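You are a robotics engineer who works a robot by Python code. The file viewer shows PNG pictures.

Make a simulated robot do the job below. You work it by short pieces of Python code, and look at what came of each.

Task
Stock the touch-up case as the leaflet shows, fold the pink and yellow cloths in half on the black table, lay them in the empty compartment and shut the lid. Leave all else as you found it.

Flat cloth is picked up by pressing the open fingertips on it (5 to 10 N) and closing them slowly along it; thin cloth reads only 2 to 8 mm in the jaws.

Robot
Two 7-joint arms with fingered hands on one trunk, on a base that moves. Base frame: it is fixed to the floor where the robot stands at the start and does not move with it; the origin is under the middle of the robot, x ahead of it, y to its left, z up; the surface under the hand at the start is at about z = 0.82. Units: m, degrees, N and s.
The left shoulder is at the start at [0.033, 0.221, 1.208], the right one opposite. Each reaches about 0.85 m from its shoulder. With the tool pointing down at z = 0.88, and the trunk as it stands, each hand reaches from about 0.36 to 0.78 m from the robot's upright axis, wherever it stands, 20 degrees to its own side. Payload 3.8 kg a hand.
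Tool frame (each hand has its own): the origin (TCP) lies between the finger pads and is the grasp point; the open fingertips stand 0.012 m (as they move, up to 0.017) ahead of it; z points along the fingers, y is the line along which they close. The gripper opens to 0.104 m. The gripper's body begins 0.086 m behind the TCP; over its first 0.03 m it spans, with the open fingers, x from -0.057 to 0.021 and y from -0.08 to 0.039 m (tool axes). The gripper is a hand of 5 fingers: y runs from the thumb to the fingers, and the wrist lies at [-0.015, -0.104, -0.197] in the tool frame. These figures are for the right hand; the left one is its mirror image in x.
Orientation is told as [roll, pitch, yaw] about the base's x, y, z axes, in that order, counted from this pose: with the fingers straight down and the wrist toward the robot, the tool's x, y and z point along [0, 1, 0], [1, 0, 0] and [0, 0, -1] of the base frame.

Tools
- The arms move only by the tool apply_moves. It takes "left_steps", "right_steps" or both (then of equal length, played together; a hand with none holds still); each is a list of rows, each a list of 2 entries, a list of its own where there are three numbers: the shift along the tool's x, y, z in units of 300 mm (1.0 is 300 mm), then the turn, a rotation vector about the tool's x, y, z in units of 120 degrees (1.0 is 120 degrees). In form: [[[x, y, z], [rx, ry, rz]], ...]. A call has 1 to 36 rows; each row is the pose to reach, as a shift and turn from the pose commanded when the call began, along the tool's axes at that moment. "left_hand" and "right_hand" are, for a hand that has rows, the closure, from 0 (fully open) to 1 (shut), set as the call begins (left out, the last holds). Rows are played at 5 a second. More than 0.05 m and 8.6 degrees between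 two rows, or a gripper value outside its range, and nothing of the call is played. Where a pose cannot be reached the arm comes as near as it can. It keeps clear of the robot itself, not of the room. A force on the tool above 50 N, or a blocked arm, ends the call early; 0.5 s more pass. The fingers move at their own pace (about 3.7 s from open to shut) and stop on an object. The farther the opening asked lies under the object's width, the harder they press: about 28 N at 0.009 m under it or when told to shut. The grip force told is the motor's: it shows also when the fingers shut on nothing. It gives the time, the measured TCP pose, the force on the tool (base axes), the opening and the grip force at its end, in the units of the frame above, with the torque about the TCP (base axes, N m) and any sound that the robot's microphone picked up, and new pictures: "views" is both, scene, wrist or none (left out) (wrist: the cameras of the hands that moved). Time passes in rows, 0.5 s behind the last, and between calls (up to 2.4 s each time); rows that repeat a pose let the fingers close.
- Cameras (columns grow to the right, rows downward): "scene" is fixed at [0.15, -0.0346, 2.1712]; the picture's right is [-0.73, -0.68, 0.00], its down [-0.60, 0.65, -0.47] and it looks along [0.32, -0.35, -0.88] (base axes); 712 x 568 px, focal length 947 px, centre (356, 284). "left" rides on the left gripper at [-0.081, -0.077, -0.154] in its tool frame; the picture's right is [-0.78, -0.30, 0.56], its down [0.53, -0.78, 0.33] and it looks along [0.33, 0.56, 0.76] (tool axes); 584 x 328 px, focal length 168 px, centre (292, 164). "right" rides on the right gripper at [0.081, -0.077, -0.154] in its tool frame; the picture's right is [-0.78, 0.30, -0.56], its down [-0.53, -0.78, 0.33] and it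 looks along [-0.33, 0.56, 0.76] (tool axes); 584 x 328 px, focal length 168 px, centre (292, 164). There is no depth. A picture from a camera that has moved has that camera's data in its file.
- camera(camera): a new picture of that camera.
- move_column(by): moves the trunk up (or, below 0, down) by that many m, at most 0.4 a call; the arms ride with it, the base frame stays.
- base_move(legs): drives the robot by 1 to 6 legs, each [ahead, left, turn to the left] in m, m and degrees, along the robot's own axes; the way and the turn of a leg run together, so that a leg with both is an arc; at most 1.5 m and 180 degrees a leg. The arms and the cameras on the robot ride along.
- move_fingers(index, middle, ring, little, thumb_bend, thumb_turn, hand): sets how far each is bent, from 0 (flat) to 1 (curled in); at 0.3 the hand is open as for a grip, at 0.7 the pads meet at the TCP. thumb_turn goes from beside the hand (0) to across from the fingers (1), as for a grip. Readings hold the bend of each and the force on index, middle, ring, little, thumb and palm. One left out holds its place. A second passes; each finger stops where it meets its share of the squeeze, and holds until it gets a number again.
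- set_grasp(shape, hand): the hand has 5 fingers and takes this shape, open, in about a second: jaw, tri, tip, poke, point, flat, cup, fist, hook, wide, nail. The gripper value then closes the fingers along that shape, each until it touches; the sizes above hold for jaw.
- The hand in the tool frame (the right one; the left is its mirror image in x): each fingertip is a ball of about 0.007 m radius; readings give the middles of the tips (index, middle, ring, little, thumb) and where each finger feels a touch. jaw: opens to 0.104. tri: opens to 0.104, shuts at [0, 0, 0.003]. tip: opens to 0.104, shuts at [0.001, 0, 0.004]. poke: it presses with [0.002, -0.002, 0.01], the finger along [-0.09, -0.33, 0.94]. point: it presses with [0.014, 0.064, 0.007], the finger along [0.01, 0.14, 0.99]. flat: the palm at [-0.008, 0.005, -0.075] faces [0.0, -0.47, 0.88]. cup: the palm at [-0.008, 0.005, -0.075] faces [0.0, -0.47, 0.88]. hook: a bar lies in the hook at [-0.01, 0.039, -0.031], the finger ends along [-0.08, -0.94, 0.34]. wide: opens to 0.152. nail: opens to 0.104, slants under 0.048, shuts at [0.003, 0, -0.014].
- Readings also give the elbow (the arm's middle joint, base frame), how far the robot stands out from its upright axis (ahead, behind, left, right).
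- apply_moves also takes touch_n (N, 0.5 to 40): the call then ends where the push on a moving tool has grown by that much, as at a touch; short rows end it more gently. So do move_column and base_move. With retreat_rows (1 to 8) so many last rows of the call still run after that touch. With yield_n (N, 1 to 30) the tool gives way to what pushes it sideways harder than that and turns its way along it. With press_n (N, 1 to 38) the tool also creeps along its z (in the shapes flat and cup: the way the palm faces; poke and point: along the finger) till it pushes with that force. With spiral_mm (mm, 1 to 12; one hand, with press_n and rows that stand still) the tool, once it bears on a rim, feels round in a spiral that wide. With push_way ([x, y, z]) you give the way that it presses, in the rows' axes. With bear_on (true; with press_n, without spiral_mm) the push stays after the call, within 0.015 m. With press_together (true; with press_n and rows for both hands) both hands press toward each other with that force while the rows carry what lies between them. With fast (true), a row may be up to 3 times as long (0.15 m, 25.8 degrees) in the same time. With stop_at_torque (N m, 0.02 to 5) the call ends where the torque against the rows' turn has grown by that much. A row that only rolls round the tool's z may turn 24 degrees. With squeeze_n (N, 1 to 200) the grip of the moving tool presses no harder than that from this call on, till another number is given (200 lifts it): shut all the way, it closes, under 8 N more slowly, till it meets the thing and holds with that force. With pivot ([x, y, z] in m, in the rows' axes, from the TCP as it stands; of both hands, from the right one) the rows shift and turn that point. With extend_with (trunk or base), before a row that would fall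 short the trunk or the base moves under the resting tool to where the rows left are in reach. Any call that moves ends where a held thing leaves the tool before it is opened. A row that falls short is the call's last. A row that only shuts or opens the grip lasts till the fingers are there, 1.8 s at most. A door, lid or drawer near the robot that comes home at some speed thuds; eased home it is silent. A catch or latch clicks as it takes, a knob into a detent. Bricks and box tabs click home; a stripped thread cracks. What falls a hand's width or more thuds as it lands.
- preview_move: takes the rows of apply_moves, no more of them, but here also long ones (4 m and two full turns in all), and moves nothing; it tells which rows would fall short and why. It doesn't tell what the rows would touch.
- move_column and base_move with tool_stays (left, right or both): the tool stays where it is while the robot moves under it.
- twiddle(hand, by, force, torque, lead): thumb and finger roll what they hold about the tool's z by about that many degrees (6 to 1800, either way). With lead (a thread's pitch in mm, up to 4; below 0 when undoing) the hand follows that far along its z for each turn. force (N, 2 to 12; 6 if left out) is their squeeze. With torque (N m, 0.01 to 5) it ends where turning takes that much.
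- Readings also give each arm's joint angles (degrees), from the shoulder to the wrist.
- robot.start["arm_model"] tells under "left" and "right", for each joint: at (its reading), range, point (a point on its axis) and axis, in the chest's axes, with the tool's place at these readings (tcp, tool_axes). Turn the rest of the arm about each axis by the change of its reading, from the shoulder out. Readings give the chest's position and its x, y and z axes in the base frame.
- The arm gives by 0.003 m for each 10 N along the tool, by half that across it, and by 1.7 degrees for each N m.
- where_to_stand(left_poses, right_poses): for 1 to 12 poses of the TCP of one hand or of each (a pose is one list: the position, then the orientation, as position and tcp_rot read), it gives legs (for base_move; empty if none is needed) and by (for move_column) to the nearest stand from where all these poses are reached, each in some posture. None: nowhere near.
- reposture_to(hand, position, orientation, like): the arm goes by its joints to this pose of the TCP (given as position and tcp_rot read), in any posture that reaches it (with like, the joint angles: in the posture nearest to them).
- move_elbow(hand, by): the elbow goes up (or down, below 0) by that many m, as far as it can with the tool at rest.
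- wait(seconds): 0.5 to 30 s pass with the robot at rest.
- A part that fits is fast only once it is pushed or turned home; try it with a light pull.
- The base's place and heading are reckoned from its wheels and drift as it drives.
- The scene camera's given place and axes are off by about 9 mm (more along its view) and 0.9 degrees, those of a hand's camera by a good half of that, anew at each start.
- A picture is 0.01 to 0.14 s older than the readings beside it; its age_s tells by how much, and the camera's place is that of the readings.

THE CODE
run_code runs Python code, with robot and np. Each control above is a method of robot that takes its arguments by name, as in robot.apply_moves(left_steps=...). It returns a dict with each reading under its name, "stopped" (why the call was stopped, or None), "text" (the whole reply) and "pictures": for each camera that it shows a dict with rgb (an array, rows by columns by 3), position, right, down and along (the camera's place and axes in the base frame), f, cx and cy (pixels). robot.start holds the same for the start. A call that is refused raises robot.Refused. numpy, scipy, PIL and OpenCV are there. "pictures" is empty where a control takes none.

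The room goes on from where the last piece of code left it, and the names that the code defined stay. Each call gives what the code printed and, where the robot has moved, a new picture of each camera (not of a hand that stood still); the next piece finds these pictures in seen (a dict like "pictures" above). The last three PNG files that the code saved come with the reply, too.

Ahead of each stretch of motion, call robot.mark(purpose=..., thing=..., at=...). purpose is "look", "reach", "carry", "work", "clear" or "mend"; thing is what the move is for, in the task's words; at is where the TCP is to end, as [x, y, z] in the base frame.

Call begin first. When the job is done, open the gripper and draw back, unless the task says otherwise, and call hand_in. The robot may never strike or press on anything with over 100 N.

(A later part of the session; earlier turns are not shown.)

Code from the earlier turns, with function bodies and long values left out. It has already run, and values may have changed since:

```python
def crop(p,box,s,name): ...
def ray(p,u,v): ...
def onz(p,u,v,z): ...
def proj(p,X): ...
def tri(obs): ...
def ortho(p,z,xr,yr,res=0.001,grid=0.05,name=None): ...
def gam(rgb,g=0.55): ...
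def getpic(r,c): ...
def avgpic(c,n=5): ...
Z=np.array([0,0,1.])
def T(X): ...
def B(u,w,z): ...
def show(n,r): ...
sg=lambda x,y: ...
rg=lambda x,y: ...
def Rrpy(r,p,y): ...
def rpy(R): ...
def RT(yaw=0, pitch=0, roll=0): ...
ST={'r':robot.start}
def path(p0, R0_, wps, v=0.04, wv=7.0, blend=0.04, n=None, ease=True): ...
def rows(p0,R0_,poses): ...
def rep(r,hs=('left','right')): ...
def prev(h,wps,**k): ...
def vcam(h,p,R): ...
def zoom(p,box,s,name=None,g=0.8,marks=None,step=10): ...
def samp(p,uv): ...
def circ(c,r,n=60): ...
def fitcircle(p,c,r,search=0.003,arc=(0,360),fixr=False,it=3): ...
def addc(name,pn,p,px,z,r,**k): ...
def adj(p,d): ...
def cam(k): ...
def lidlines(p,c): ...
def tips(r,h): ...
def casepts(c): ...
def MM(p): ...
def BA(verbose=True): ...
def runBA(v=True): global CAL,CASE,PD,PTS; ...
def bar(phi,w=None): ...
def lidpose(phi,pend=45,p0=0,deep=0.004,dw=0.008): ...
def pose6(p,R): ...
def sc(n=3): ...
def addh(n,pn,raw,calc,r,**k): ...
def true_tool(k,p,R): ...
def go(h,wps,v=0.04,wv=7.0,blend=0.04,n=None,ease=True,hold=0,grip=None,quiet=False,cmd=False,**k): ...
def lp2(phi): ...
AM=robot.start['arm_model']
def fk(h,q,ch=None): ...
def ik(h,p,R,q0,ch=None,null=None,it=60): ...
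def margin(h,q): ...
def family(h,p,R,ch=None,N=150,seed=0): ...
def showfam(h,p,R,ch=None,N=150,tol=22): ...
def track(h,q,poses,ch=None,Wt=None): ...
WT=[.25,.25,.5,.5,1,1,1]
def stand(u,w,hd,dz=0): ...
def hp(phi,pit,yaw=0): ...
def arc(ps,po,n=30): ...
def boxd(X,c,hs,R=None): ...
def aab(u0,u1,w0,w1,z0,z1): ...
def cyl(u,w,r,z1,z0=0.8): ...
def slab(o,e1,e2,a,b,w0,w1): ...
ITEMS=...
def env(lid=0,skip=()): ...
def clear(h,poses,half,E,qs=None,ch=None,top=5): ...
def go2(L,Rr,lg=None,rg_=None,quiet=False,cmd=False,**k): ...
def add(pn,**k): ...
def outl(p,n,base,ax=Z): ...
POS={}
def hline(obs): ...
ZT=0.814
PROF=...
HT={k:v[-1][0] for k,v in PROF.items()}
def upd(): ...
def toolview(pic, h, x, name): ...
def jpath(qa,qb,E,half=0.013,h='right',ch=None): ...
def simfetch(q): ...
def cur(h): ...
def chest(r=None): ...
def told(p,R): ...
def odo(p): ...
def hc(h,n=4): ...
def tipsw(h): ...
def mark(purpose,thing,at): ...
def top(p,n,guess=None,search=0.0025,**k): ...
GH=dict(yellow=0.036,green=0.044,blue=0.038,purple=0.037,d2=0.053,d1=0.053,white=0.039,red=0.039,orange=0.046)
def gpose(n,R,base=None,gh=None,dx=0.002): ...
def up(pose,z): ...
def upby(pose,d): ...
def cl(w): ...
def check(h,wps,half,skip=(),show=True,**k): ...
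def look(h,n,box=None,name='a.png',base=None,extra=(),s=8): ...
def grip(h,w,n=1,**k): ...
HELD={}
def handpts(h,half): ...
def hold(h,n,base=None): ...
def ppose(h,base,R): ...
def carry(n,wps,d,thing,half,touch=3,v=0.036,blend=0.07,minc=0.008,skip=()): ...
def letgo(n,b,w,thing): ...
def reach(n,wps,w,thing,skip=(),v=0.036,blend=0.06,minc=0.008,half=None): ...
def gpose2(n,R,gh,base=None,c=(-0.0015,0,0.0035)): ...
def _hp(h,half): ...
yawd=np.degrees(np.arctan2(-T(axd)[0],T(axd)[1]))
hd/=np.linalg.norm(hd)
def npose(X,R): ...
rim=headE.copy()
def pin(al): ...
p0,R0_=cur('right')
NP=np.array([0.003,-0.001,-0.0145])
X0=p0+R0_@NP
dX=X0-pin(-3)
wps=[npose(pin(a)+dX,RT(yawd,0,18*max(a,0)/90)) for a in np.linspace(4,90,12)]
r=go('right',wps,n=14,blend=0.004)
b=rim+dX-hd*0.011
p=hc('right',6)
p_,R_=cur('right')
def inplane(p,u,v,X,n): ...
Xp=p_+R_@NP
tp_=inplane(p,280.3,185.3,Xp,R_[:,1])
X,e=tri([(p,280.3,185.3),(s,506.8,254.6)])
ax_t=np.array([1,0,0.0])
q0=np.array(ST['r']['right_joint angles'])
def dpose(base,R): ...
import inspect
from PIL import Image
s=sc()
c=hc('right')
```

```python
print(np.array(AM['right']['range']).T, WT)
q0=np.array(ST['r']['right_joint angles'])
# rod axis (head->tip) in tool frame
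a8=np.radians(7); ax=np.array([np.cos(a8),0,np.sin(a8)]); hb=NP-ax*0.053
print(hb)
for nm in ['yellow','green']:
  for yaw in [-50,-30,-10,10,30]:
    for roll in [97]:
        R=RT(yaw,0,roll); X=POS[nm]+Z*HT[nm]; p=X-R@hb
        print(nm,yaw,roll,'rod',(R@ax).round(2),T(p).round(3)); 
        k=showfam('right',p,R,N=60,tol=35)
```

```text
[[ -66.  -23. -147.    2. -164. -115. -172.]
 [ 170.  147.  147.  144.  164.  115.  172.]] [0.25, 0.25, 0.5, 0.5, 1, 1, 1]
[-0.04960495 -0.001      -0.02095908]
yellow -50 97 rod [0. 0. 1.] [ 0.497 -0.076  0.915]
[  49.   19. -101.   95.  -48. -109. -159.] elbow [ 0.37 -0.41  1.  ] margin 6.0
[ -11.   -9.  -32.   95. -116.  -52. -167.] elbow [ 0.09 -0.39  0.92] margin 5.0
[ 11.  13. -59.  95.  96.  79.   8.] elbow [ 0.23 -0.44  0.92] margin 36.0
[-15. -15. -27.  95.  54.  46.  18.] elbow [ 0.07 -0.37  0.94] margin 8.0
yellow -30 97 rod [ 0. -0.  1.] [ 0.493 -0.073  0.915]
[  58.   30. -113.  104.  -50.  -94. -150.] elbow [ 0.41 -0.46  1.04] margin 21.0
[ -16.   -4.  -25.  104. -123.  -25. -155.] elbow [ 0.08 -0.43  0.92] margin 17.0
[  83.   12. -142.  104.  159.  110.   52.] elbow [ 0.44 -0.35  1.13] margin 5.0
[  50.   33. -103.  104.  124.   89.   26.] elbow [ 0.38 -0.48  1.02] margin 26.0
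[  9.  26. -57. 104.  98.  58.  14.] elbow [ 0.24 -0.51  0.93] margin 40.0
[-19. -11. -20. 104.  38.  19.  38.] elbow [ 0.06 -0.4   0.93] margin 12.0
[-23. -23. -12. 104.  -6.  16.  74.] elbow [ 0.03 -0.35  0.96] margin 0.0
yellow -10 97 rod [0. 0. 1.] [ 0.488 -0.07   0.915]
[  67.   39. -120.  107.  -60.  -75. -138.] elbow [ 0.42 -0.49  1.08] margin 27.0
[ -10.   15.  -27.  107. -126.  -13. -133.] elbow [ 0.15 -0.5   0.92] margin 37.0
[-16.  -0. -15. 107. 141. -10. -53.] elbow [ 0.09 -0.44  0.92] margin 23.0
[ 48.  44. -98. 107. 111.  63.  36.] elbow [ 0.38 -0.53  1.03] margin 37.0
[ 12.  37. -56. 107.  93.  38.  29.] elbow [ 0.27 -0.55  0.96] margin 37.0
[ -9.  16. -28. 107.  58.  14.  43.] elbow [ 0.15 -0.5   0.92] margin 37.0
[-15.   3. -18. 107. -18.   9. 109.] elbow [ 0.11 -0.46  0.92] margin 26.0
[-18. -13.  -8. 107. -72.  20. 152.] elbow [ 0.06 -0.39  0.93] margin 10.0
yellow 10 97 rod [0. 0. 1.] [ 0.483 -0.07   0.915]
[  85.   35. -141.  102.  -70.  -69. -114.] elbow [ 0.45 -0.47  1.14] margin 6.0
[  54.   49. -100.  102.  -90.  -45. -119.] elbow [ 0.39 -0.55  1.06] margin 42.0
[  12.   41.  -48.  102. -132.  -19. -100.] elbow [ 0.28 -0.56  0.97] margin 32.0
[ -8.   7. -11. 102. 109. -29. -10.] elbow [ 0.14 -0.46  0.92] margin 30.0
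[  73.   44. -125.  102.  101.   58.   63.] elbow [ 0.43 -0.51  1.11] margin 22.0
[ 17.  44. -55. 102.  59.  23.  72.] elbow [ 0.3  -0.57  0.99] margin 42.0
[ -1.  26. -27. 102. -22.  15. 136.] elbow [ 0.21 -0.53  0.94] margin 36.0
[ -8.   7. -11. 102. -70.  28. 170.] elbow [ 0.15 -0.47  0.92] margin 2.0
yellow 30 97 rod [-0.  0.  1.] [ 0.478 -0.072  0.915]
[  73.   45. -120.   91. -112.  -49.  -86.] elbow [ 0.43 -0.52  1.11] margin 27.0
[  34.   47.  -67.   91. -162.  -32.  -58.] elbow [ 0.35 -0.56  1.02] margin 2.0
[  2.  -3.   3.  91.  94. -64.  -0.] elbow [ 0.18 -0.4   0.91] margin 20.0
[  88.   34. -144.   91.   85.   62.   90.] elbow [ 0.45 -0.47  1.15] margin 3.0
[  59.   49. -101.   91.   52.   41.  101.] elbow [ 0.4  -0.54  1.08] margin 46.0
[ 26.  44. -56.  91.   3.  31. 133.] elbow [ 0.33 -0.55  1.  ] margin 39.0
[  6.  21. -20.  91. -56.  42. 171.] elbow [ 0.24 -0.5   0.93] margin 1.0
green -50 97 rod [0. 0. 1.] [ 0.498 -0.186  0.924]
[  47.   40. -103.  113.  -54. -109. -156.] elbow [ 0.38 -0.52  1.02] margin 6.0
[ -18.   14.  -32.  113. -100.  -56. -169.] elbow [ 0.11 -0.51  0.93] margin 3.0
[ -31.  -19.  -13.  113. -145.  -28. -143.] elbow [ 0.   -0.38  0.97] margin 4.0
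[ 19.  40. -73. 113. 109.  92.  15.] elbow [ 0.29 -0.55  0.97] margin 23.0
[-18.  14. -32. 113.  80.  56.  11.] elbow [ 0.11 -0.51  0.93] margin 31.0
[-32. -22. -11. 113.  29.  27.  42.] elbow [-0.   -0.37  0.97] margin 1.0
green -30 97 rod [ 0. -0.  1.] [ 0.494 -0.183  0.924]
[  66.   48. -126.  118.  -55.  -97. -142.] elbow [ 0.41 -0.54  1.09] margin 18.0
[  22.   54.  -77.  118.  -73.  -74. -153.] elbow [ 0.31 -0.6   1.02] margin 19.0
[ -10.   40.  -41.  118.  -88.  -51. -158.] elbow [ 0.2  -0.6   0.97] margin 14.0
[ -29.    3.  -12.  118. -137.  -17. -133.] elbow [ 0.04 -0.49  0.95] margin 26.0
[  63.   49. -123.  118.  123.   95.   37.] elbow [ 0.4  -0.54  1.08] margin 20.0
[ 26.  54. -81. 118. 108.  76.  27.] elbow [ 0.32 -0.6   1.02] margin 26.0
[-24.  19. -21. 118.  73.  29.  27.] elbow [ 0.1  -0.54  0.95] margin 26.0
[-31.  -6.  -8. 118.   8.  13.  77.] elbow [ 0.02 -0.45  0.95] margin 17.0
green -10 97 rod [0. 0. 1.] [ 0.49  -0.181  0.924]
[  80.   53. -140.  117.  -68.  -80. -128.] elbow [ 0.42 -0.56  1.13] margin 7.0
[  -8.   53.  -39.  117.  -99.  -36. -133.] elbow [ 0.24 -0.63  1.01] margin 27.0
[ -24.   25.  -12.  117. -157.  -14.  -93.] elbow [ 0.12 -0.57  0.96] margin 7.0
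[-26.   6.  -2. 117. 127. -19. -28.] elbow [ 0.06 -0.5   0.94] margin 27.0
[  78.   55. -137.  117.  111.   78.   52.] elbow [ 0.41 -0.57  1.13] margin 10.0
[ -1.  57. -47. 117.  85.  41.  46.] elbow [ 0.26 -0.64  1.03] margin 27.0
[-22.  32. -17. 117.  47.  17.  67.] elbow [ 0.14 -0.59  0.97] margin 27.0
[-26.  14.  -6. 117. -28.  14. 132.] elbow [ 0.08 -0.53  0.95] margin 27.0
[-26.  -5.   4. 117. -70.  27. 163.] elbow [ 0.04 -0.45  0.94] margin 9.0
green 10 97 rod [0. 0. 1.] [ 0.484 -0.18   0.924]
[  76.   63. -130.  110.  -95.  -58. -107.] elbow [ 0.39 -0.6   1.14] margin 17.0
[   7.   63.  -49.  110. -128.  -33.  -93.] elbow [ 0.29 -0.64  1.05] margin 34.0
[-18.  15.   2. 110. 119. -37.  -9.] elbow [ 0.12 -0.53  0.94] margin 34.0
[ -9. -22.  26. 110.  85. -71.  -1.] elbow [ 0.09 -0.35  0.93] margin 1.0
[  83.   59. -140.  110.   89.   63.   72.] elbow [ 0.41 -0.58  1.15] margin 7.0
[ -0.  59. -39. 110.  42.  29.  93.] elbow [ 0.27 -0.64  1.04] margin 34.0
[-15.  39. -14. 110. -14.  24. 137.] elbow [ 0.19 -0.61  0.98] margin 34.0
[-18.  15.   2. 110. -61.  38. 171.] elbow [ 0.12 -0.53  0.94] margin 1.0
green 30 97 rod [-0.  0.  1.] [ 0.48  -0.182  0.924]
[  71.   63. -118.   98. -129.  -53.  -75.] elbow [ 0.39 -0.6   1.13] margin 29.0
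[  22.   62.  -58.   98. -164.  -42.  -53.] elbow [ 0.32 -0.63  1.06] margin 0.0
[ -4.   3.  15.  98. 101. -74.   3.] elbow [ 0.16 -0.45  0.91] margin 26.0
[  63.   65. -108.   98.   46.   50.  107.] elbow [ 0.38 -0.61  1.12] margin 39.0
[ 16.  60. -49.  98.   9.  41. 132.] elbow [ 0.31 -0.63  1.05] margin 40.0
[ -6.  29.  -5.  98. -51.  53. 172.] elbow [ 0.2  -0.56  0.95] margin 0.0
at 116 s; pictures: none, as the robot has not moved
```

```python
HELD['right']=('d2',hb,ax)
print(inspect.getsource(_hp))
res=[]
for nm in ['yellow','blue','green']:
  E=env(0,skip=(nm,))
  for yaw in [-70,-60,-50,-40,-30,-20,-10]:
    for roll in [90,94]:
        R=RT(yaw,0,roll); X=POS[nm]+Z*HT[nm]; p=X-R@hb
        f=family('right',p,R,N=30); best=None
        for q in f:
            if q[5]<0 or q[4]<0: continue
            c=clear('right',[(p,R)],0.02,E,[q],top=3); m=margin('right',q).min()
            if m>12 and (best is None or c[0][1][0]>best[0][0][1][0]): best=(c,q.round(0),m.round(0),T(fk('right',q)[2][3]).round(2))
        print(nm,yaw,roll,best)
```

```text
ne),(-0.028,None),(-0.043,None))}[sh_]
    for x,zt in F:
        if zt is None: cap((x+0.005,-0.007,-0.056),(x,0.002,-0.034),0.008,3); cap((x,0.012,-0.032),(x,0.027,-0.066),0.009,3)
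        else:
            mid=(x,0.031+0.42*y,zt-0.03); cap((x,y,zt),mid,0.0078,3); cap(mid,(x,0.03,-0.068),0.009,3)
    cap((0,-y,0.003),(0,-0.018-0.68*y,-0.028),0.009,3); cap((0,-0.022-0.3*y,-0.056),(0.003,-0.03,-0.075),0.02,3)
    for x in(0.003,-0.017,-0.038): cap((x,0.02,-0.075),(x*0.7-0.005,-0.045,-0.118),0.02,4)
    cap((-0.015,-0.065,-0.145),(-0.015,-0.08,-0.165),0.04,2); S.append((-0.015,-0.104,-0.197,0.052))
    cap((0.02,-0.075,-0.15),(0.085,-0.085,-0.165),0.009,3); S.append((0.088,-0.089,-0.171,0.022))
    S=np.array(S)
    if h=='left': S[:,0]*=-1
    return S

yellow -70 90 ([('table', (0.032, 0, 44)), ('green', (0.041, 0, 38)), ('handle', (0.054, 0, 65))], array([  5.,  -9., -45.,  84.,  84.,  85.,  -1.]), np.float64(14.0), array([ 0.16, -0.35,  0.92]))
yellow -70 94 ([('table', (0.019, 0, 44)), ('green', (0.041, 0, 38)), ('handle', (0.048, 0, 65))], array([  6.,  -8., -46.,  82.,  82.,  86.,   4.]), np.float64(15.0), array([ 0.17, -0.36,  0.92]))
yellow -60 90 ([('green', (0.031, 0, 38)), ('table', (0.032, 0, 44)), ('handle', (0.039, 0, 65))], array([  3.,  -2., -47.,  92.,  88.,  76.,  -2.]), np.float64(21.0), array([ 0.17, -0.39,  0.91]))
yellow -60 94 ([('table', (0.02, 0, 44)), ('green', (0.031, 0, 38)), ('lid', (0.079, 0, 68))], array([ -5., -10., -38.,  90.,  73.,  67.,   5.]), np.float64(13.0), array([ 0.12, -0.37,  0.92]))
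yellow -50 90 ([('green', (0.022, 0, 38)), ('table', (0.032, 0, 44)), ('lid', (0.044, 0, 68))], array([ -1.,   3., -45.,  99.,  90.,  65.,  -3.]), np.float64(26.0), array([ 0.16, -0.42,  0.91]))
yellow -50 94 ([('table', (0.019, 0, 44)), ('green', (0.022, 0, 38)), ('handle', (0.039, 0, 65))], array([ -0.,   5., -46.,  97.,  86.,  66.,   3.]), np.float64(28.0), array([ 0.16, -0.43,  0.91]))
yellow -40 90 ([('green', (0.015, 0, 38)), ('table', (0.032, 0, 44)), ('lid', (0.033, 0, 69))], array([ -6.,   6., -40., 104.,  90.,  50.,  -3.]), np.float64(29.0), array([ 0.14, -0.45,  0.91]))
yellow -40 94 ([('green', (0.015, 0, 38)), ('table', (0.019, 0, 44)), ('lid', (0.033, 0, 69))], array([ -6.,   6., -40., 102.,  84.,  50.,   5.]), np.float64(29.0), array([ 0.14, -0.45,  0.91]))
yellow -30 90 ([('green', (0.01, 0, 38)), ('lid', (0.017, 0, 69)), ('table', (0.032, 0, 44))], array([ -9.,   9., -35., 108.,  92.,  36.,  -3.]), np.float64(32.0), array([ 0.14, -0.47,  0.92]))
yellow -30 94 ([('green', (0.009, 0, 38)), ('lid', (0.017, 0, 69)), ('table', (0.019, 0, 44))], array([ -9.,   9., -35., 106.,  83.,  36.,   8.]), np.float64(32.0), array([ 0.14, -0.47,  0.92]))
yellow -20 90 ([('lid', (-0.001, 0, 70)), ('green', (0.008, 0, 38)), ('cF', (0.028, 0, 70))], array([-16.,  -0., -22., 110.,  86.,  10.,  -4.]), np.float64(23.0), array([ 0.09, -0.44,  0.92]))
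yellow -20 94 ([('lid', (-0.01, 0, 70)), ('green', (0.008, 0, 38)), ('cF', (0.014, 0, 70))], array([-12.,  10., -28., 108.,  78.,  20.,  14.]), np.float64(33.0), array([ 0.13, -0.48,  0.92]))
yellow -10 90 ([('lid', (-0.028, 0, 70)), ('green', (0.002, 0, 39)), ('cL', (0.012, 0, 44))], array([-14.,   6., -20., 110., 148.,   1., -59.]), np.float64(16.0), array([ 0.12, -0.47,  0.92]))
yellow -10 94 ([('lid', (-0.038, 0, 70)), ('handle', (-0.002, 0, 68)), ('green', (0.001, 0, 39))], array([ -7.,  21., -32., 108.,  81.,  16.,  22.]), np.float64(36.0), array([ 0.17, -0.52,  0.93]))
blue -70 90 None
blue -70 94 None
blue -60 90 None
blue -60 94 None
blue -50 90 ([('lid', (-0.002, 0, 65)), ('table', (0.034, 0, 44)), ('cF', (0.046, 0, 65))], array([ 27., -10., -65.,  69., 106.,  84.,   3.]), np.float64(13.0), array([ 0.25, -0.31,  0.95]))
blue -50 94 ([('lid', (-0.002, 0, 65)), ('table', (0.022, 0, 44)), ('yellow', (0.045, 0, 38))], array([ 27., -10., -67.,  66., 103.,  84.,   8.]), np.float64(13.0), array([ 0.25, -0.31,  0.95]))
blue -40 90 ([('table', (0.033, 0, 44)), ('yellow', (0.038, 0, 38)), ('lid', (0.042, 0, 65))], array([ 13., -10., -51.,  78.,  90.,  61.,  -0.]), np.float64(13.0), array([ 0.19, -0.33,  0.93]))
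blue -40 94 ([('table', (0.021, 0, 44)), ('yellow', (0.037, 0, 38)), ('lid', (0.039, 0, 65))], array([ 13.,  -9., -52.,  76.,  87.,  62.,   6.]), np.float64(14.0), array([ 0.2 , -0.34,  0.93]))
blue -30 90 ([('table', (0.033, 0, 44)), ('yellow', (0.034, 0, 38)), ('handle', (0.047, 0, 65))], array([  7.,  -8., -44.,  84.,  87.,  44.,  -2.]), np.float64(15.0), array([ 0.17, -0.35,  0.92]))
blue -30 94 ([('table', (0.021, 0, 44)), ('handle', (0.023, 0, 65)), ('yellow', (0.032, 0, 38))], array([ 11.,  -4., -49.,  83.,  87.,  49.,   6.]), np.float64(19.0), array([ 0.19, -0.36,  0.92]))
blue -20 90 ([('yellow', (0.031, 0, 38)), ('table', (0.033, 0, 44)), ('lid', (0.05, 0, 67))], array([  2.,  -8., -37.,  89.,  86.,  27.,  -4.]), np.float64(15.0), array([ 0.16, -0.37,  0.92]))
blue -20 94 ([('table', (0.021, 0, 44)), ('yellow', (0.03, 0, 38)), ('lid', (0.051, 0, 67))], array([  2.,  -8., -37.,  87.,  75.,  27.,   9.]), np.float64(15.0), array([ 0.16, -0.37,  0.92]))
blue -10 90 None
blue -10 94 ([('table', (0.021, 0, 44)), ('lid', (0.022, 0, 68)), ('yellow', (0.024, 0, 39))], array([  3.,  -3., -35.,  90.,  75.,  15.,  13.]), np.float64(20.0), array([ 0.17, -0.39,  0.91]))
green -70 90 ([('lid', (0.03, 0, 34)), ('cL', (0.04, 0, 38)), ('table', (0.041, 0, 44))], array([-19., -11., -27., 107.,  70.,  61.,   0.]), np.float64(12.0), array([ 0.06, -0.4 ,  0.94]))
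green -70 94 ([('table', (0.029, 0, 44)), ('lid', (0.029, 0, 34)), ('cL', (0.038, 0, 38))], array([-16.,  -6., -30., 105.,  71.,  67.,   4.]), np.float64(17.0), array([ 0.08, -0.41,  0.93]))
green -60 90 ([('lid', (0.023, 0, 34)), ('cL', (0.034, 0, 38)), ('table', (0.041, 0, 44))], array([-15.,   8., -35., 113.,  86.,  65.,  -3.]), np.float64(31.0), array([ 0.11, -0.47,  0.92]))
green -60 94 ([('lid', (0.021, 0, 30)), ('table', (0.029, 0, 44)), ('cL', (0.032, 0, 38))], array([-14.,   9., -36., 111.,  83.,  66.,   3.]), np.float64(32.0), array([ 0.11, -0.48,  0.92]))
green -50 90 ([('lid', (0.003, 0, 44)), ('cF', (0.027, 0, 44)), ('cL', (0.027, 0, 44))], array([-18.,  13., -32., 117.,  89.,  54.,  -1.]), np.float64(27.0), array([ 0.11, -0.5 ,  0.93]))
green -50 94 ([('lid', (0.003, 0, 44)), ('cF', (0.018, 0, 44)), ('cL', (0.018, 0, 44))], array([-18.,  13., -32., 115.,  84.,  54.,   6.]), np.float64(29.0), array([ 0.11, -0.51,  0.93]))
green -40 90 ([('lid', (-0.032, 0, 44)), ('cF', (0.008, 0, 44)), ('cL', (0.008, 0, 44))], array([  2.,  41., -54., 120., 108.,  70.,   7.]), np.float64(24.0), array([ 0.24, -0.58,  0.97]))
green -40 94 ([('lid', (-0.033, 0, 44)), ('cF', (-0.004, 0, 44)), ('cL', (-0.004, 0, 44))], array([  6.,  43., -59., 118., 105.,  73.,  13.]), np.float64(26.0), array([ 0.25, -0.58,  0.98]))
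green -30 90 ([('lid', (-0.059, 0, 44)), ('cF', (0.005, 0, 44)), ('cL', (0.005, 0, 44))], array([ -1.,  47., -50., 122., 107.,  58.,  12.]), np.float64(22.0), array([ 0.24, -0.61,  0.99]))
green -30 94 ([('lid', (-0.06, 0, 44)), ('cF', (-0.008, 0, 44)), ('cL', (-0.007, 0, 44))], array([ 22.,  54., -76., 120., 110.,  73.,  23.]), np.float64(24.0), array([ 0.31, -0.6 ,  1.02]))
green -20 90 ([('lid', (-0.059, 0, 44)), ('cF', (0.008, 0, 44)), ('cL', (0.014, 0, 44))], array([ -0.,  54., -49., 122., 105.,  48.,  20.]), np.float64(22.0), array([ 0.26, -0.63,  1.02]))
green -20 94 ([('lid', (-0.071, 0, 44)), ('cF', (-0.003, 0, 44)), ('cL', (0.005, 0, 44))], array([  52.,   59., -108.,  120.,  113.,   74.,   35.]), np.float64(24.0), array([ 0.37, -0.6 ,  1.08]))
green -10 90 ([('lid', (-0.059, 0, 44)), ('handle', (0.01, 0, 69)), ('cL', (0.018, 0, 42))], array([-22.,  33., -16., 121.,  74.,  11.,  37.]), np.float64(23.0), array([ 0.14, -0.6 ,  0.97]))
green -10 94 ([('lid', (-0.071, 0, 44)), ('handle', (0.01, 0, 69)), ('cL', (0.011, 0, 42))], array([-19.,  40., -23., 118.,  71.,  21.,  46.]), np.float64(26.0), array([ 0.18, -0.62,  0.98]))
at 116 s; pictures: none, as the robot has not moved
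```

```python
E=env(0,skip=('yellow',))
X=POS['yellow']+Z*HT['yellow']
for yaw in [-50,-40]:
    R=RT(yaw,0,93); d=(X-R@hb,R); hv=upby(d,0.05)
    f=[q for q in family('right',*hv,N=80) if q[5]>0 and q[4]>0]; f.sort(key=lambda q:-q[2])
    for q in f[::3]:
        o=track('right',q,[upby(d,0.025),d],Wt=WT)[-1][0]
        print(yaw,q.round(0),T(fk('right',q)[2][3]).round(2),margin('right',q).min().round(0),'-> down',o.round(0),clear('right',[d],0.02,E,[o],top=2))
p0,R0=cur('right')
for mid in [(B(0.68,-0.47,1.02),RT(15,0,30)),(B(0.6,-0.35,1.05),RT(0,0,40)),(B(0.55,-0.25,1.06),RT(-20,0,50))]:
    wps=[(p0+Z*0.09,R0),mid]
    ps=path(p0,R0,wps); o=track('right',q0,ps,Wt=WT); print('mid q',o[-1][0].round(0),o[-1][1].round(4))
    R=RT(-45,0,93); d=(X-R@hb,R); hv=upby(d,0.05)
    ps=path(p0,R0,wps+[hv]); o2=track('right',q0,ps,Wt=WT); print(' rows all the way',o2[-1][0].round(0),max(e for q,e in o2).round(4))
    qb,e=ik('right',*hv,np.array([-1,3,-45,99,90,65,-3.])); print(' joint path',qb.round(0),jpath(o[-1][0],qb,env(0)))
```

```text
-50 [-19. -21. -27. 106.  60.  38.   1.] [ 0.04 -0.35  0.95] 2.0 -> down [-17. -19. -25.  98.  55.  42.  12.] [('green', (0.022, 0, 38)), ('table', (0.023, 0, 44))]
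-50 [ -5.  -1. -41. 106.  86.  60.  -8.] [ 0.13 -0.41  0.91] 22.0 -> down [ -4.   0. -41.  98.  82.  61.   2.] [('green', (0.022, 0, 38)), ('table', (0.023, 0, 44))]
-50 [ 10.  13. -56. 106. 101.  77.  -6.] [ 0.22 -0.44  0.92] 36.0 -> down [ 10.  12. -57.  98.  98.  77.   2.] [('handle', (-0.01, 0, 65)), ('lid', (0.014, 0, 68))]
-50 [ 24.  20. -70. 106. 112.  90.  -3.] [ 0.29 -0.45  0.94] 25.0 -> down [ 23.  18. -72.  98. 111.  90.   6.] [('lid', (-0.037, 0, 65)), ('handle', (-0.013, 0, 65))]
-40 [-19. -14. -27. 112.  71.  29.  -4.] [ 0.05 -0.38  0.94] 9.0 -> down [-17. -10. -26. 103.  63.  33.  10.] [('green', (0.015, 0, 38)), ('table', (0.023, 0, 44))]
-40 [ -5.   7. -41. 112.  93.  51.  -8.] [ 0.15 -0.45  0.91] 30.0 -> down [ -5.   8. -41. 103.  87.  52.   3.] [('green', (0.015, 0, 38)), ('table', (0.023, 0, 44))]
-40 [ 10.  20. -56. 112. 106.  69.  -5.] [ 0.24 -0.48  0.93] 32.0 -> down [ 10.  20. -58. 103. 102.  68.   4.] [('handle', (-0.016, 0, 65)), ('lid', (0.001, 0, 65))]
-40 [  57.   29. -103.  112.  137.  102.   15.] [ 0.4  -0.45  1.03] 13.0 -> down [  54.   26. -106.  103.  135.  101.   22.] [('lid', (0.005, 0, 68)), ('green', (0.015, 0, 38))]
mid q [ 74.  94. -74.  91. 120. -46.   3.] 0.0002
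 rows all the way [ -5.   3. -41. 109. -91. -55. 172.] 0.0002
 joint path [ -2.   7. -45. 109.  93.  60.  -8.] ([('lid', (-0.027, 22, 65)), ('handle', (-0.018, 24, 65))], [[0.67, -0.26, 0.94], [0.58, -0.07, 0.92], [0.51, -0.02, 0.96]])
mid q [ 73. 103. -74. 126.  82. -32.  66.] 0.0003
 rows all the way [ -5.   4. -42. 109. -90. -56. 172.] 0.0003
 joint path [ -2.   7. -45. 109.  93.  60.  -8.] ([('lid', (-0.024, 22, 65)), ('handle', (-0.016, 24, 65))], [[0.55, -0.18, 1.02], [0.49, -0.05, 1.04], [0.49, -0.03, 1.04]])
mid q [ 41.  87. -42. 142.  32. -56. 132.] 0.0183
 rows all the way [ -5.   4. -42. 109. -90. -56. 172.] 0.0197
 joint path [ -2.   7. -45. 109.  93.  60.  -8.] ([('lid', (-0.016, 20, 65)), ('handle', (-0.011, 23, 65))], [[0.46, -0.11, 1.03], [0.42, -0.04, 1.08], [0.47, -0.04, 1.08]])
at 116 s; pictures: none, as the robot has not moved
```

```python
ZL=0.916
p0,R0=cur('right')
for w in [-0.33,-0.38,-0.44]:
  for yaw in [40,50,60]:
    R=RT(yaw,0,93); X=B(0.590,w,ZL); d=(X-R@hb,R); hv=upby(d,0.03)
    mid=(B(0.70,-0.47,0.985),RT(0.5*(26+yaw),0,42))
    wps=[(p0+Z*0.06,R0),mid,hv,d]
    ps=path(p0,R0,wps,v=0.03,wv=5); o=track('right',q0,ps,Wt=WT); Q=[a for a,e in o]
    c=clear('right',ps,0.013,env(0),Q,top=2)
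    print(w,yaw,len(ps),Q[-1].round(0),'err',max(e for q,e in o).round(4),'marg',min(margin('right',a).min() for a in Q).round(0),'elbow',T(fk('right',Q[-1])[2][3]).round(2),c, 'maxstep',np.abs(np.diff(Q,axis=0)).max().round(0))
```

```text
-0.33 40 21 [ 22.  59. -31.  71. 162. -74. -18.] err 0.0003 marg 0.0 elbow [ 0.33 -0.62  1.06] [('lid', (-0.022, 20, 44)), ('table', (0.037, 0, 24))] maxstep 11.0
-0.33 50 21 [ 38.  56. -46.  59. 163. -86. -19.] err 0.0002 marg 0.0 elbow [ 0.36 -0.59  1.07] [('lid', (-0.001, 20, 21)), ('table', (0.037, 0, 24))] maxstep 8.0
-0.33 60 22 [ 50.  50. -57.  46. 161. -99. -20.] err 0.0003 marg 2.0 elbow [ 0.39 -0.55  1.07] [('lid', (-0.001, 21, 21)), ('table', (0.037, 0, 24))] maxstep 7.0
-0.38 40 21 [ 18.  60. -25.  66. 161. -81. -18.] err 0.0002 marg 1.0 elbow [ 0.32 -0.63  1.06] [('lid', (-0.022, 20, 44)), ('table', (0.037, 0, 24))] maxstep 12.0
-0.38 50 21 [ 35.  58. -42.  54. 162. -93. -19.] err 0.0002 marg 1.0 elbow [ 0.36 -0.6   1.07] [('lid', (-0.001, 20, 21)), ('table', (0.037, 0, 24))] maxstep 9.0
-0.38 60 22 [  50.   52.  -57.   40.  161. -107.  -21.] err 0.0003 marg 1.0 elbow [ 0.39 -0.56  1.07] [('lid', (-0.001, 21, 21)), ('table', (0.037, 0, 24))] maxstep 7.0
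-0.44 40 21 [ 18.  61. -22.  57. 161. -91. -19.] err 0.0002 marg 0.0 elbow [ 0.32 -0.63  1.07] [('lid', (-0.021, 20, 44)), ('table', (0.037, 0, 24))] maxstep 12.0
-0.44 50 21 [  37.   59.  -43.   44.  162. -104.  -21.] err 0.0003 marg 0.0 elbow [ 0.36 -0.6   1.07] [('lid', (-0.001, 20, 21)), ('table', (0.037, 0, 24))] maxstep 10.0
-0.44 60 22 [  48.   55.  -55.   36.  161. -112.  -23.] err 0.0114 marg 3.0 elbow [ 0.38 -0.58  1.08] [('lid', (-0.001, 21, 21)), ('table', (0.037, 0, 24))] maxstep 7.0
at 116 s; pictures: none, as the robot has not moved
```

```python
for w,yaw,roll in [(-0.33,55,92),(-0.32,52,90),(-0.34,58,94)]:
    R=RT(yaw,0,roll); X=B(0.591,w,ZL); d=(X-R@hb,R); hv=upby(d,0.025)
    mid=(B(0.70,-0.46,0.985),RT(0.5*(26+yaw),0,42))
    wps=[(p0+Z*0.06,R0),mid,hv]
    check('right',wps,0.013,v=0.03,wv=5)
    check('right',wps+[d],0.013,v=0.03,wv=5)
    showfam('right',*hv,N=60,tol=15)
```

```text
20 rows ['every row is in reach'] [('lid', (0.024, 19, 21)), ('table', (0.038, 0, 24)), ('purple', (0.039, 0, 38)), ('wall', (0.076, 0, 38))] q [ 45.  57. -53.  59. 164. -90. -17.] minmarg 0.0 q6 90.0
21 rows ['every row is in reach'] [('lid', (-0.001, 20, 21)), ('table', (0.037, 0, 24)), ('purple', (0.039, 0, 38)), ('cB', (0.062, 20, 44))] q [ 45.  54. -55.  54. 164. -92. -20.] minmarg 0.0 q6 92.0
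[  30.   29.   10.   59.  113. -108.    3.] elbow [ 0.35 -0.51  0.99] margin 7.0
[ 57.  60. -74.  59.  -4.  89. 157.] elbow [ 0.39 -0.59  1.11] margin 15.0
[ 44.  57. -51.  59. -17.  90. 163.] elbow [ 0.37 -0.59  1.08] margin 9.0
[ 35.  51. -30.  59. -31.  93. 170.] elbow [ 0.36 -0.58  1.05] margin 2.0
20 rows ['every row is in reach'] [('lid', (0.025, 19, 21)), ('table', (0.037, 0, 24)), ('purple', (0.039, 0, 38)), ('wall', (0.076, 0, 38))] q [ 42.  59. -50.  64. 163. -84. -18.] minmarg 1.0 q6 84.0
21 rows ['every row is in reach'] [('lid', (-0.0, 20, 21)), ('table', (0.037, 0, 24)), ('purple', (0.039, 0, 38)), ('cB', (0.062, 20, 44))] q [ 41.  56. -51.  60. 162. -85. -20.] minmarg 2.0 q6 85.0
[ 42.  59. -50.  64. 163. -84. -18.] elbow [ 0.37 -0.6   1.08] margin 1.0
[  27.   27.   13.   64.  110. -104.    4.] elbow [ 0.34 -0.5   0.98] margin 11.0
[ 65.  64. -88.  64.   3.  82. 152.] elbow [ 0.39 -0.6   1.13] margin 20.0
[ 41.  59. -48.  64. -18.  84. 163.] elbow [ 0.37 -0.6   1.08] margin 9.0
[ 32.  52. -29.  64. -31.  87. 170.] elbow [ 0.35 -0.59  1.05] margin 2.0
21 rows ['every row is in reach'] [('lid', (0.024, 20, 21)), ('table', (0.037, 0, 24)), ('purple', (0.039, 0, 38)), ('wall', (0.076, 0, 38))] q [ 47.  55. -53.  52. 163. -97. -16.] minmarg 1.0 q6 97.0
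22 rows ['every row is in reach'] [('lid', (-0.001, 21, 21)), ('table', (0.037, 0, 24)), ('purple', (0.039, 0, 38)), ('cB', (0.062, 21, 38))] q [ 48.  51. -57.  46. 163. -99. -20.] minmarg 0.0 q6 99.0
[  91.   51. -141.   53. -147. -100.  -40.] elbow [ 0.43 -0.55  1.17] margin 6.0
[  33.   31.    7.   53.  116. -111.    1.] elbow [ 0.36 -0.51  1.  ] margin 4.0
[  89.   52. -137.   52.   31.   99.  141.] elbow [ 0.43 -0.55  1.17] margin 10.0
[ 57.  57. -73.  53.  -5.  95. 158.] elbow [ 0.39 -0.58  1.1 ] margin 14.0
[ 47.  54. -53.  52. -17.  97. 164.] elbow [ 0.38 -0.57  1.08] margin 8.0
[ 39.  49. -34.  52. -30.  99. 169.] elbow [ 0.37 -0.57  1.05] margin 3.0
at 116 s; pictures: scene
```

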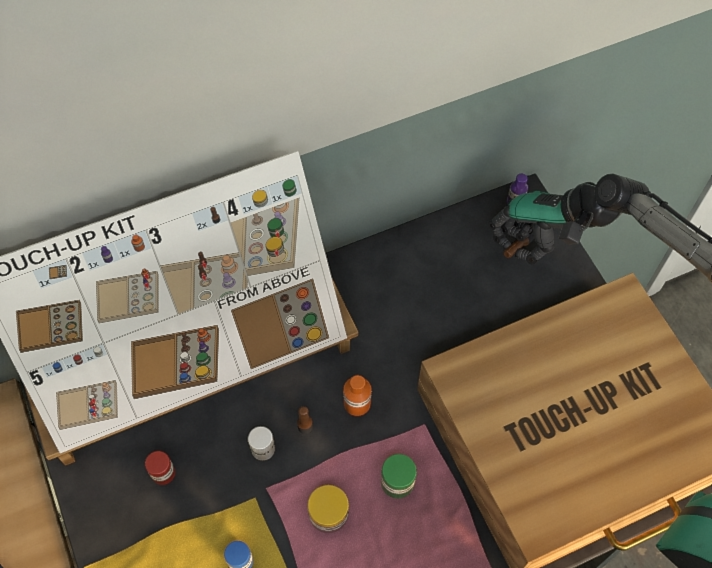

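```python
R=RT(55,0,92); X=B(0.591,-0.335,ZL); d=(X-R@hb,R); hv=upby(d,0.025)
mid=(B(0.70,-0.46,0.985),RT(41,0,42))
mark('mend','brown dauber',d[0])
r=go('right',[(p0+Z*0.06,R0),mid,hv],v=0.026,wv=4.5)
print(r['right_fingertips'],r['right_touch'])
s=sc(); c=hc('right')
p_,R_=cur('right'); b=p_+R_@hb; tp=b+R_@ax*0.07
uv=proj(s,b); zoom(s,(int(uv[0])-50,int(uv[1])-60,int(uv[0])+70,int(uv[1])+35),9,'s.png',g=0.7,marks=list(proj(s,np.array([b,tp]))))
uv=proj(c,tp); zoom(c,(int(uv[0])-70,int(uv[1])-50,int(uv[0])+70,int(uv[1])+60),8,'r.png',g=0.6,marks=list(proj(c,np.array([b,tp]))))
l=hc('left'); uv=proj(l,b); print(uv)
```

```text
t 120.8 stopped: None
right T [ 0.5735 -0.3167  0.9909] rpy [92.1, 0.0, 31.9] F [1.1, -0.3, 0.3] w 0.0099 g 4.5 elbow [ 0.3598 -0.5708  1.049 ] q [34.5, 50.8, -29.2, 58.5, 148.8, -93.7, -10.0] ff [3.6, 0.0, 0.0, 0.1, 3.6, 0.1]
    right joints allow a turn about the tool's z of: [100.0, -40.0]
    robot x, y, heading: [-0.0419, -0.2273, -0.1]
    chest position: [-0.0498, -0.227, 1.2091]
[[0.0024, 0.0117, -0.0133], [-0.0094, -0.0049, -0.0554], [-0.0243, -0.0058, -0.0621], [-0.0359, -0.0066, -0.0676], [0.0018, -0.0139, -0.0153]] [[0.003, 0.0068, -0.014], None, None, None, [0.0022, -0.0083, -0.0155]]
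[1189.77158352 -184.46266307]
at 121 s; pictures: scene, right, s.png, r.png
```

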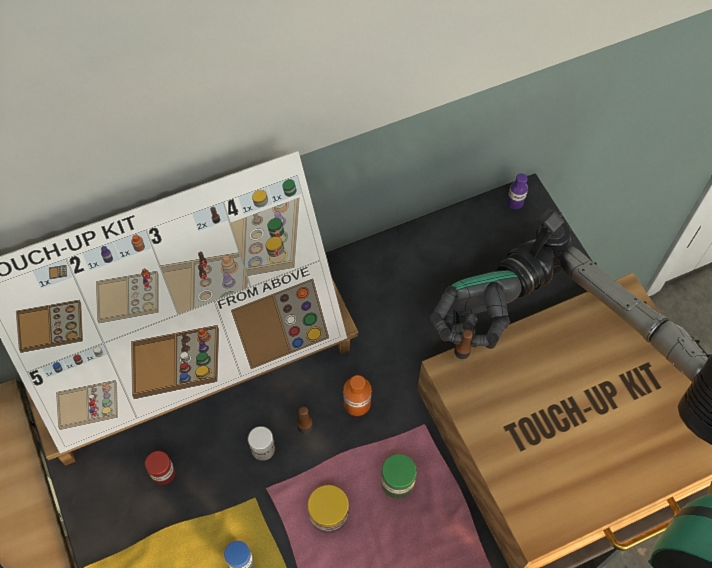

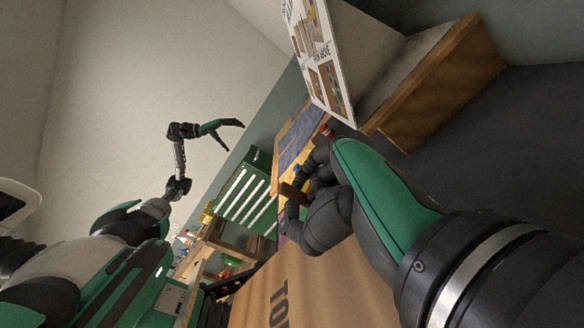

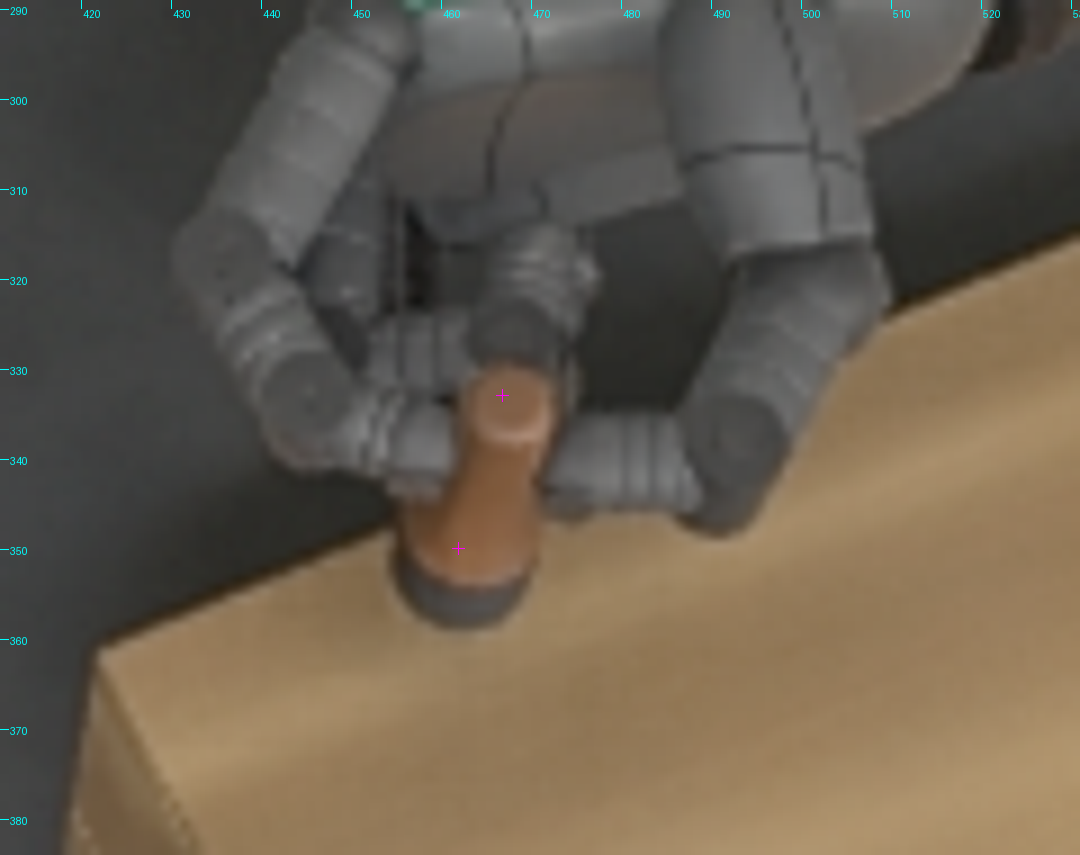

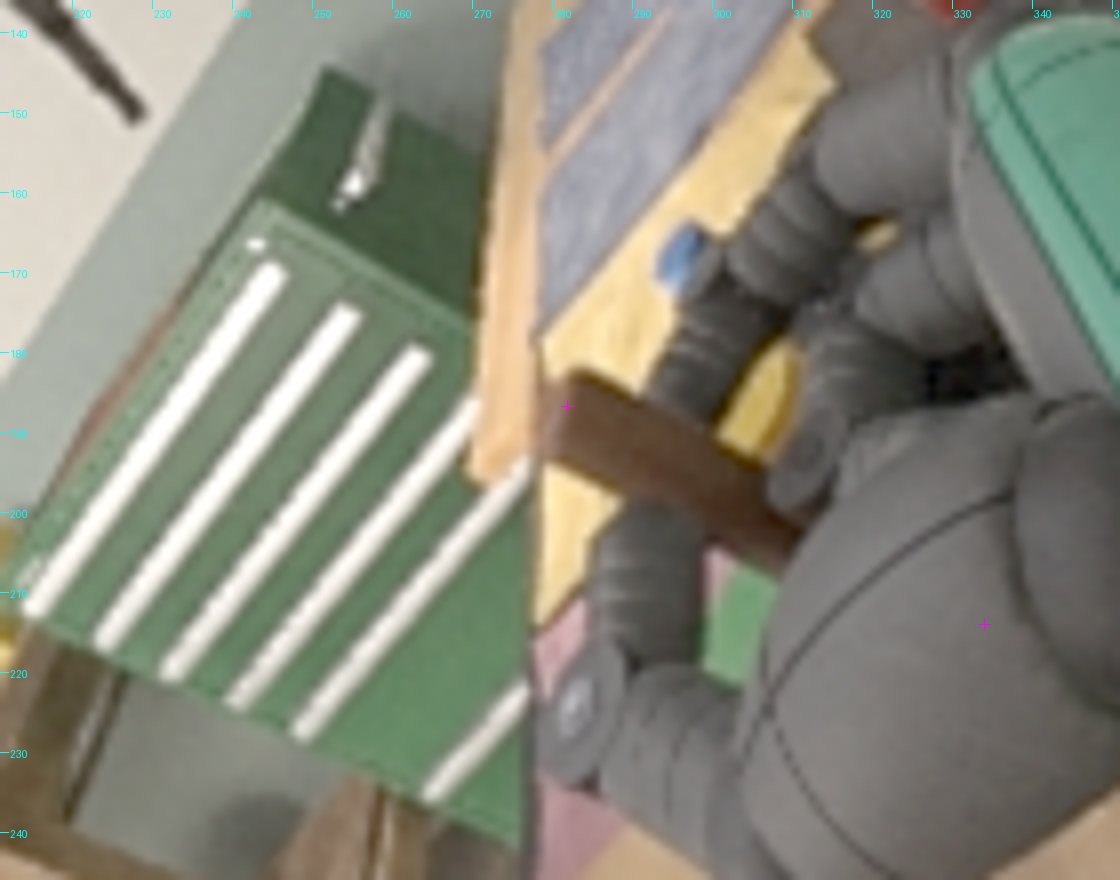

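```python
p_,R_=cur('right'); b=p_+R_@hb; print('head at',T(b))
R=RT(55,0,93.5); X=B(0.589,-0.335,ZL); d=(X-R@hb,R)
r=go('right',[upby(d,0.006),upby(d,-0.003)],v=0.004,ease=False,touch_n=2.0,blend=0.002)
p_,R_=cur('right'); b=p_+R_@hb; print('head at',T(b)); tp=b+R_@ax*0.07
print(r['right_fingertips'],r['right_touch'])
s=sc(); c=hc('right')
uv=proj(s,b); zoom(s,(int(uv[0])-50,int(uv[1])-60,int(uv[0])+70,int(uv[1])+35),9,'s.png',g=0.7,marks=list(proj(s,np.array([b,tp,b+Z*0.07]))))
uv=proj(c,tp); zoom(c,(int(uv[0])-70,int(uv[1])-50,int(uv[0])+70,int(uv[1])+60),8,'r.png',g=0.6,marks=list(proj(c,np.array([b,tp]))))
```

```text
head at [ 0.5906 -0.335   0.9406]
t 122.8 stopped: stopped in row 7 (right hand): the force on the tool changed by as much as was asked; the commanded pose now lies on the row's line, as far along as the tool got
right T [ 0.5731 -0.3174  0.9695] rpy [93.1, -0.2, 32.0] F [1.1, -0.3, 0.5] w 0.0099 g 4.3 elbow [ 0.3596 -0.5556  1.036 ] q [33.9, 46.7, -26.1, 53.6, 144.8, -96.7, -11.2] ff [3.3, 0.0, 0.0, 0.0, 3.4, 0.1]
    right joints allow a turn about the tool's z of: [90.0, -30.0]
    robot x, y, heading: [-0.0419, -0.2273, -0.1]
    chest position: [-0.0498, -0.227, 1.2091]
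    stopped in row 7 (right hand): the force on the tool changed by as much as was asked; the commanded pose now lies on the row's line, as far along as the tool got
head at [ 0.5896 -0.3351  0.9188]
[[0.0024, 0.0117, -0.0133], [-0.0094, -0.0049, -0.0554], [-0.0243, -0.0058, -0.0621], [-0.0359, -0.0066, -0.0676], [0.0018, -0.0139, -0.0153]] [[0.0028, 0.006, -0.015], None, None, None, [0.0024, -0.0065, -0.0158]]
at 123 s; pictures: scene, right, s.png, r.png
```

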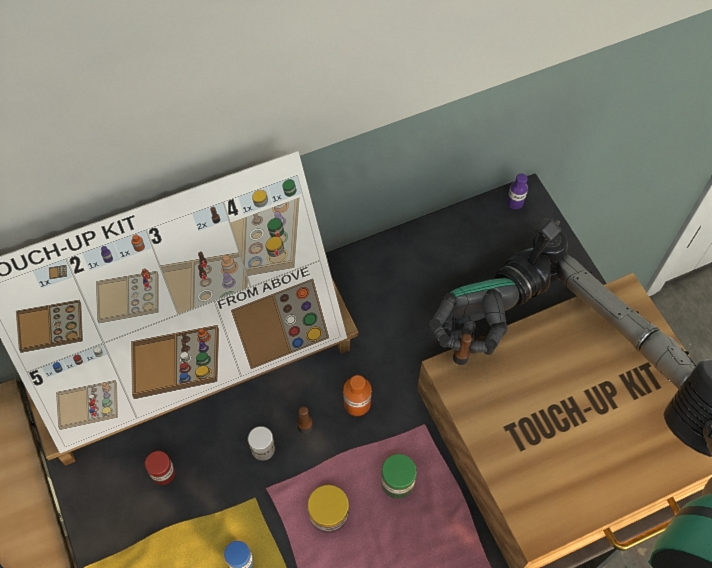

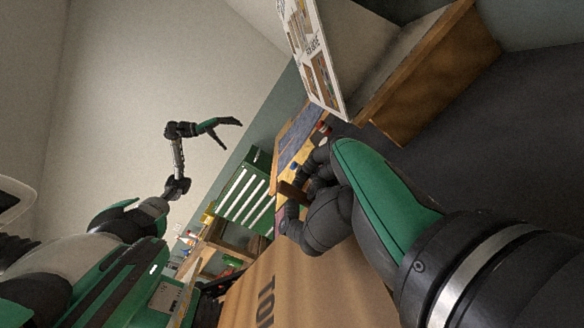

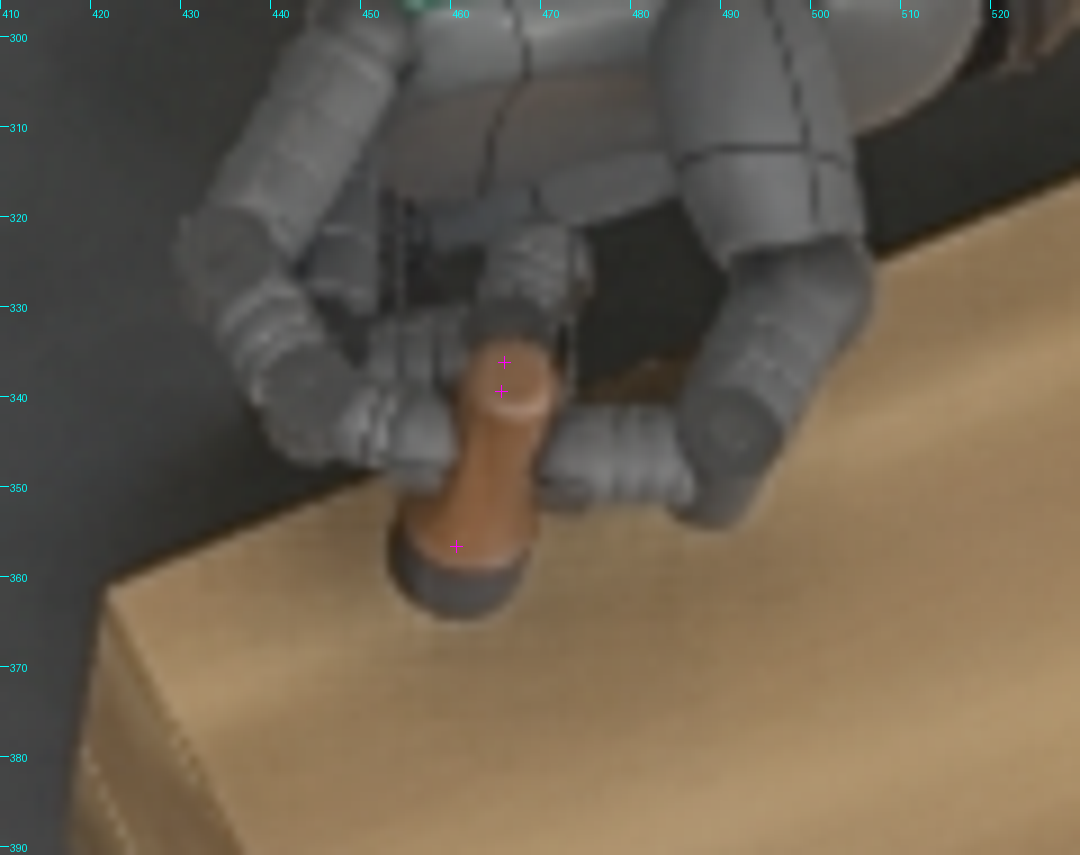

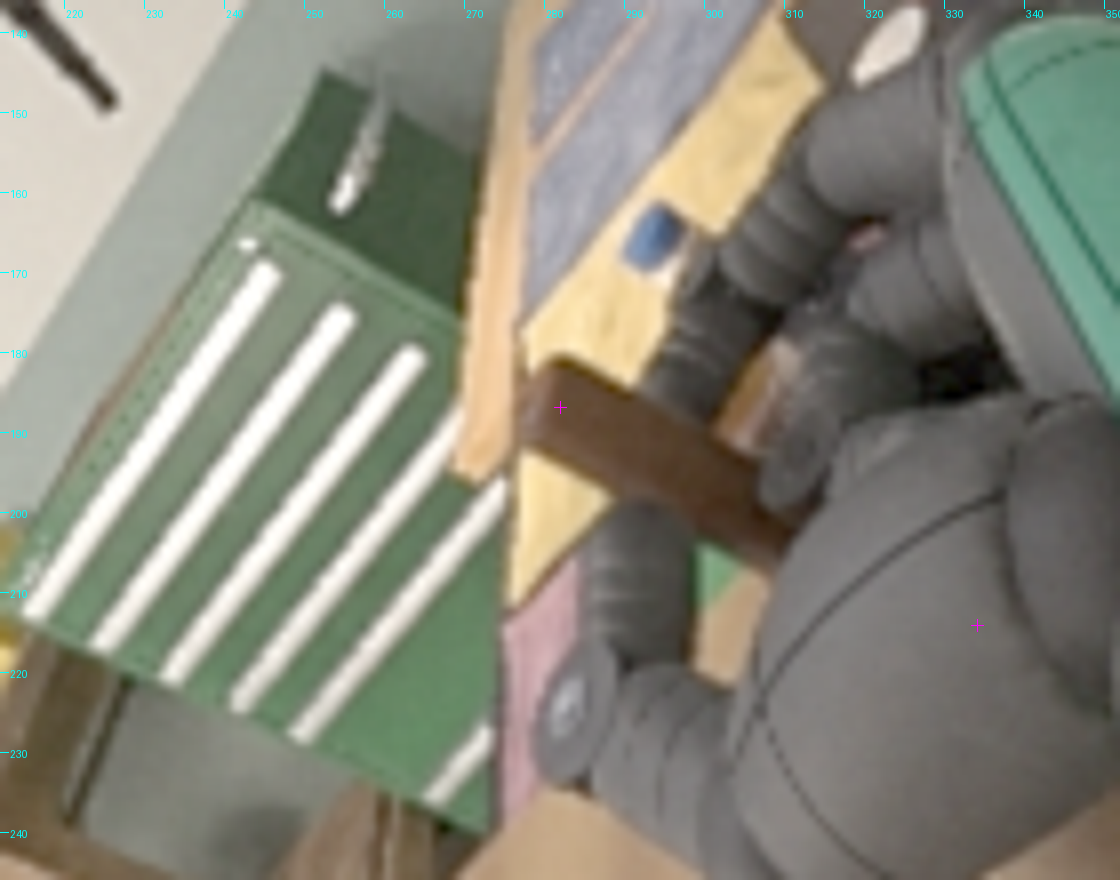

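```python
POS['d2']=B(0.5885,-0.335,ZL); 
print({k:PROF[k] for k in ['d1','d2'] if k in PROF}, HT, GH)
mark('clear','brown dauber',upby(cur('right'),0.09)[0])
r=grip('right',0.042)
HELD.pop('right',None); upd()
s=sc(); b=POS['d2']
uv=proj(s,b); zoom(s,(int(uv[0])-50,int(uv[1])-60,int(uv[0])+70,int(uv[1])+35),9,'s.png',g=0.7,marks=list(proj(s,np.array([b,b+Z*0.07]))))
c=hc('right'); uv=proj(c,b+Z*0.07); zoom(c,(int(uv[0])-70,int(uv[1])-50,int(uv[0])+70,int(uv[1])+60),8,'r.png',g=0.6,marks=list(proj(c,np.array([b,b+Z*0.07]))))
```

```text
{'d1': [(0, 0.011), (0.019, 0.011), (0.069, 0.0068)], 'd2': [(0, 0.011), (0.019, 0.011), (0.069, 0.0068)]} {'yellow': 0.047, 'green': 0.057, 'blue': 0.05, 'white': 0.05, 'red': 0.05, 'purple': 0.073, 'orange': 0.083, 'd1': 0.069, 'd2': 0.069} {'yellow': 0.036, 'green': 0.044, 'blue': 0.038, 'purple': 0.037, 'd2': 0.053, 'd1': 0.053, 'white': 0.039, 'red': 0.039, 'orange': 0.046}
t 124.5 None w 0.0415 g 0.0 ff [0.0, 0.0, 0.1, 0.0, 0.0, 0.0] F [1.2, -0.4, 0.6] [[0.0009, 0.0275, -0.0132], [-0.0084, -0.0038, -0.0475], [-0.025, -0.007, -0.0553], [-0.0372, -0.0064, -0.0636], [0.0008, -0.0282, -0.0156]]
at 125 s; pictures: scene, right, s.png, r.png
```

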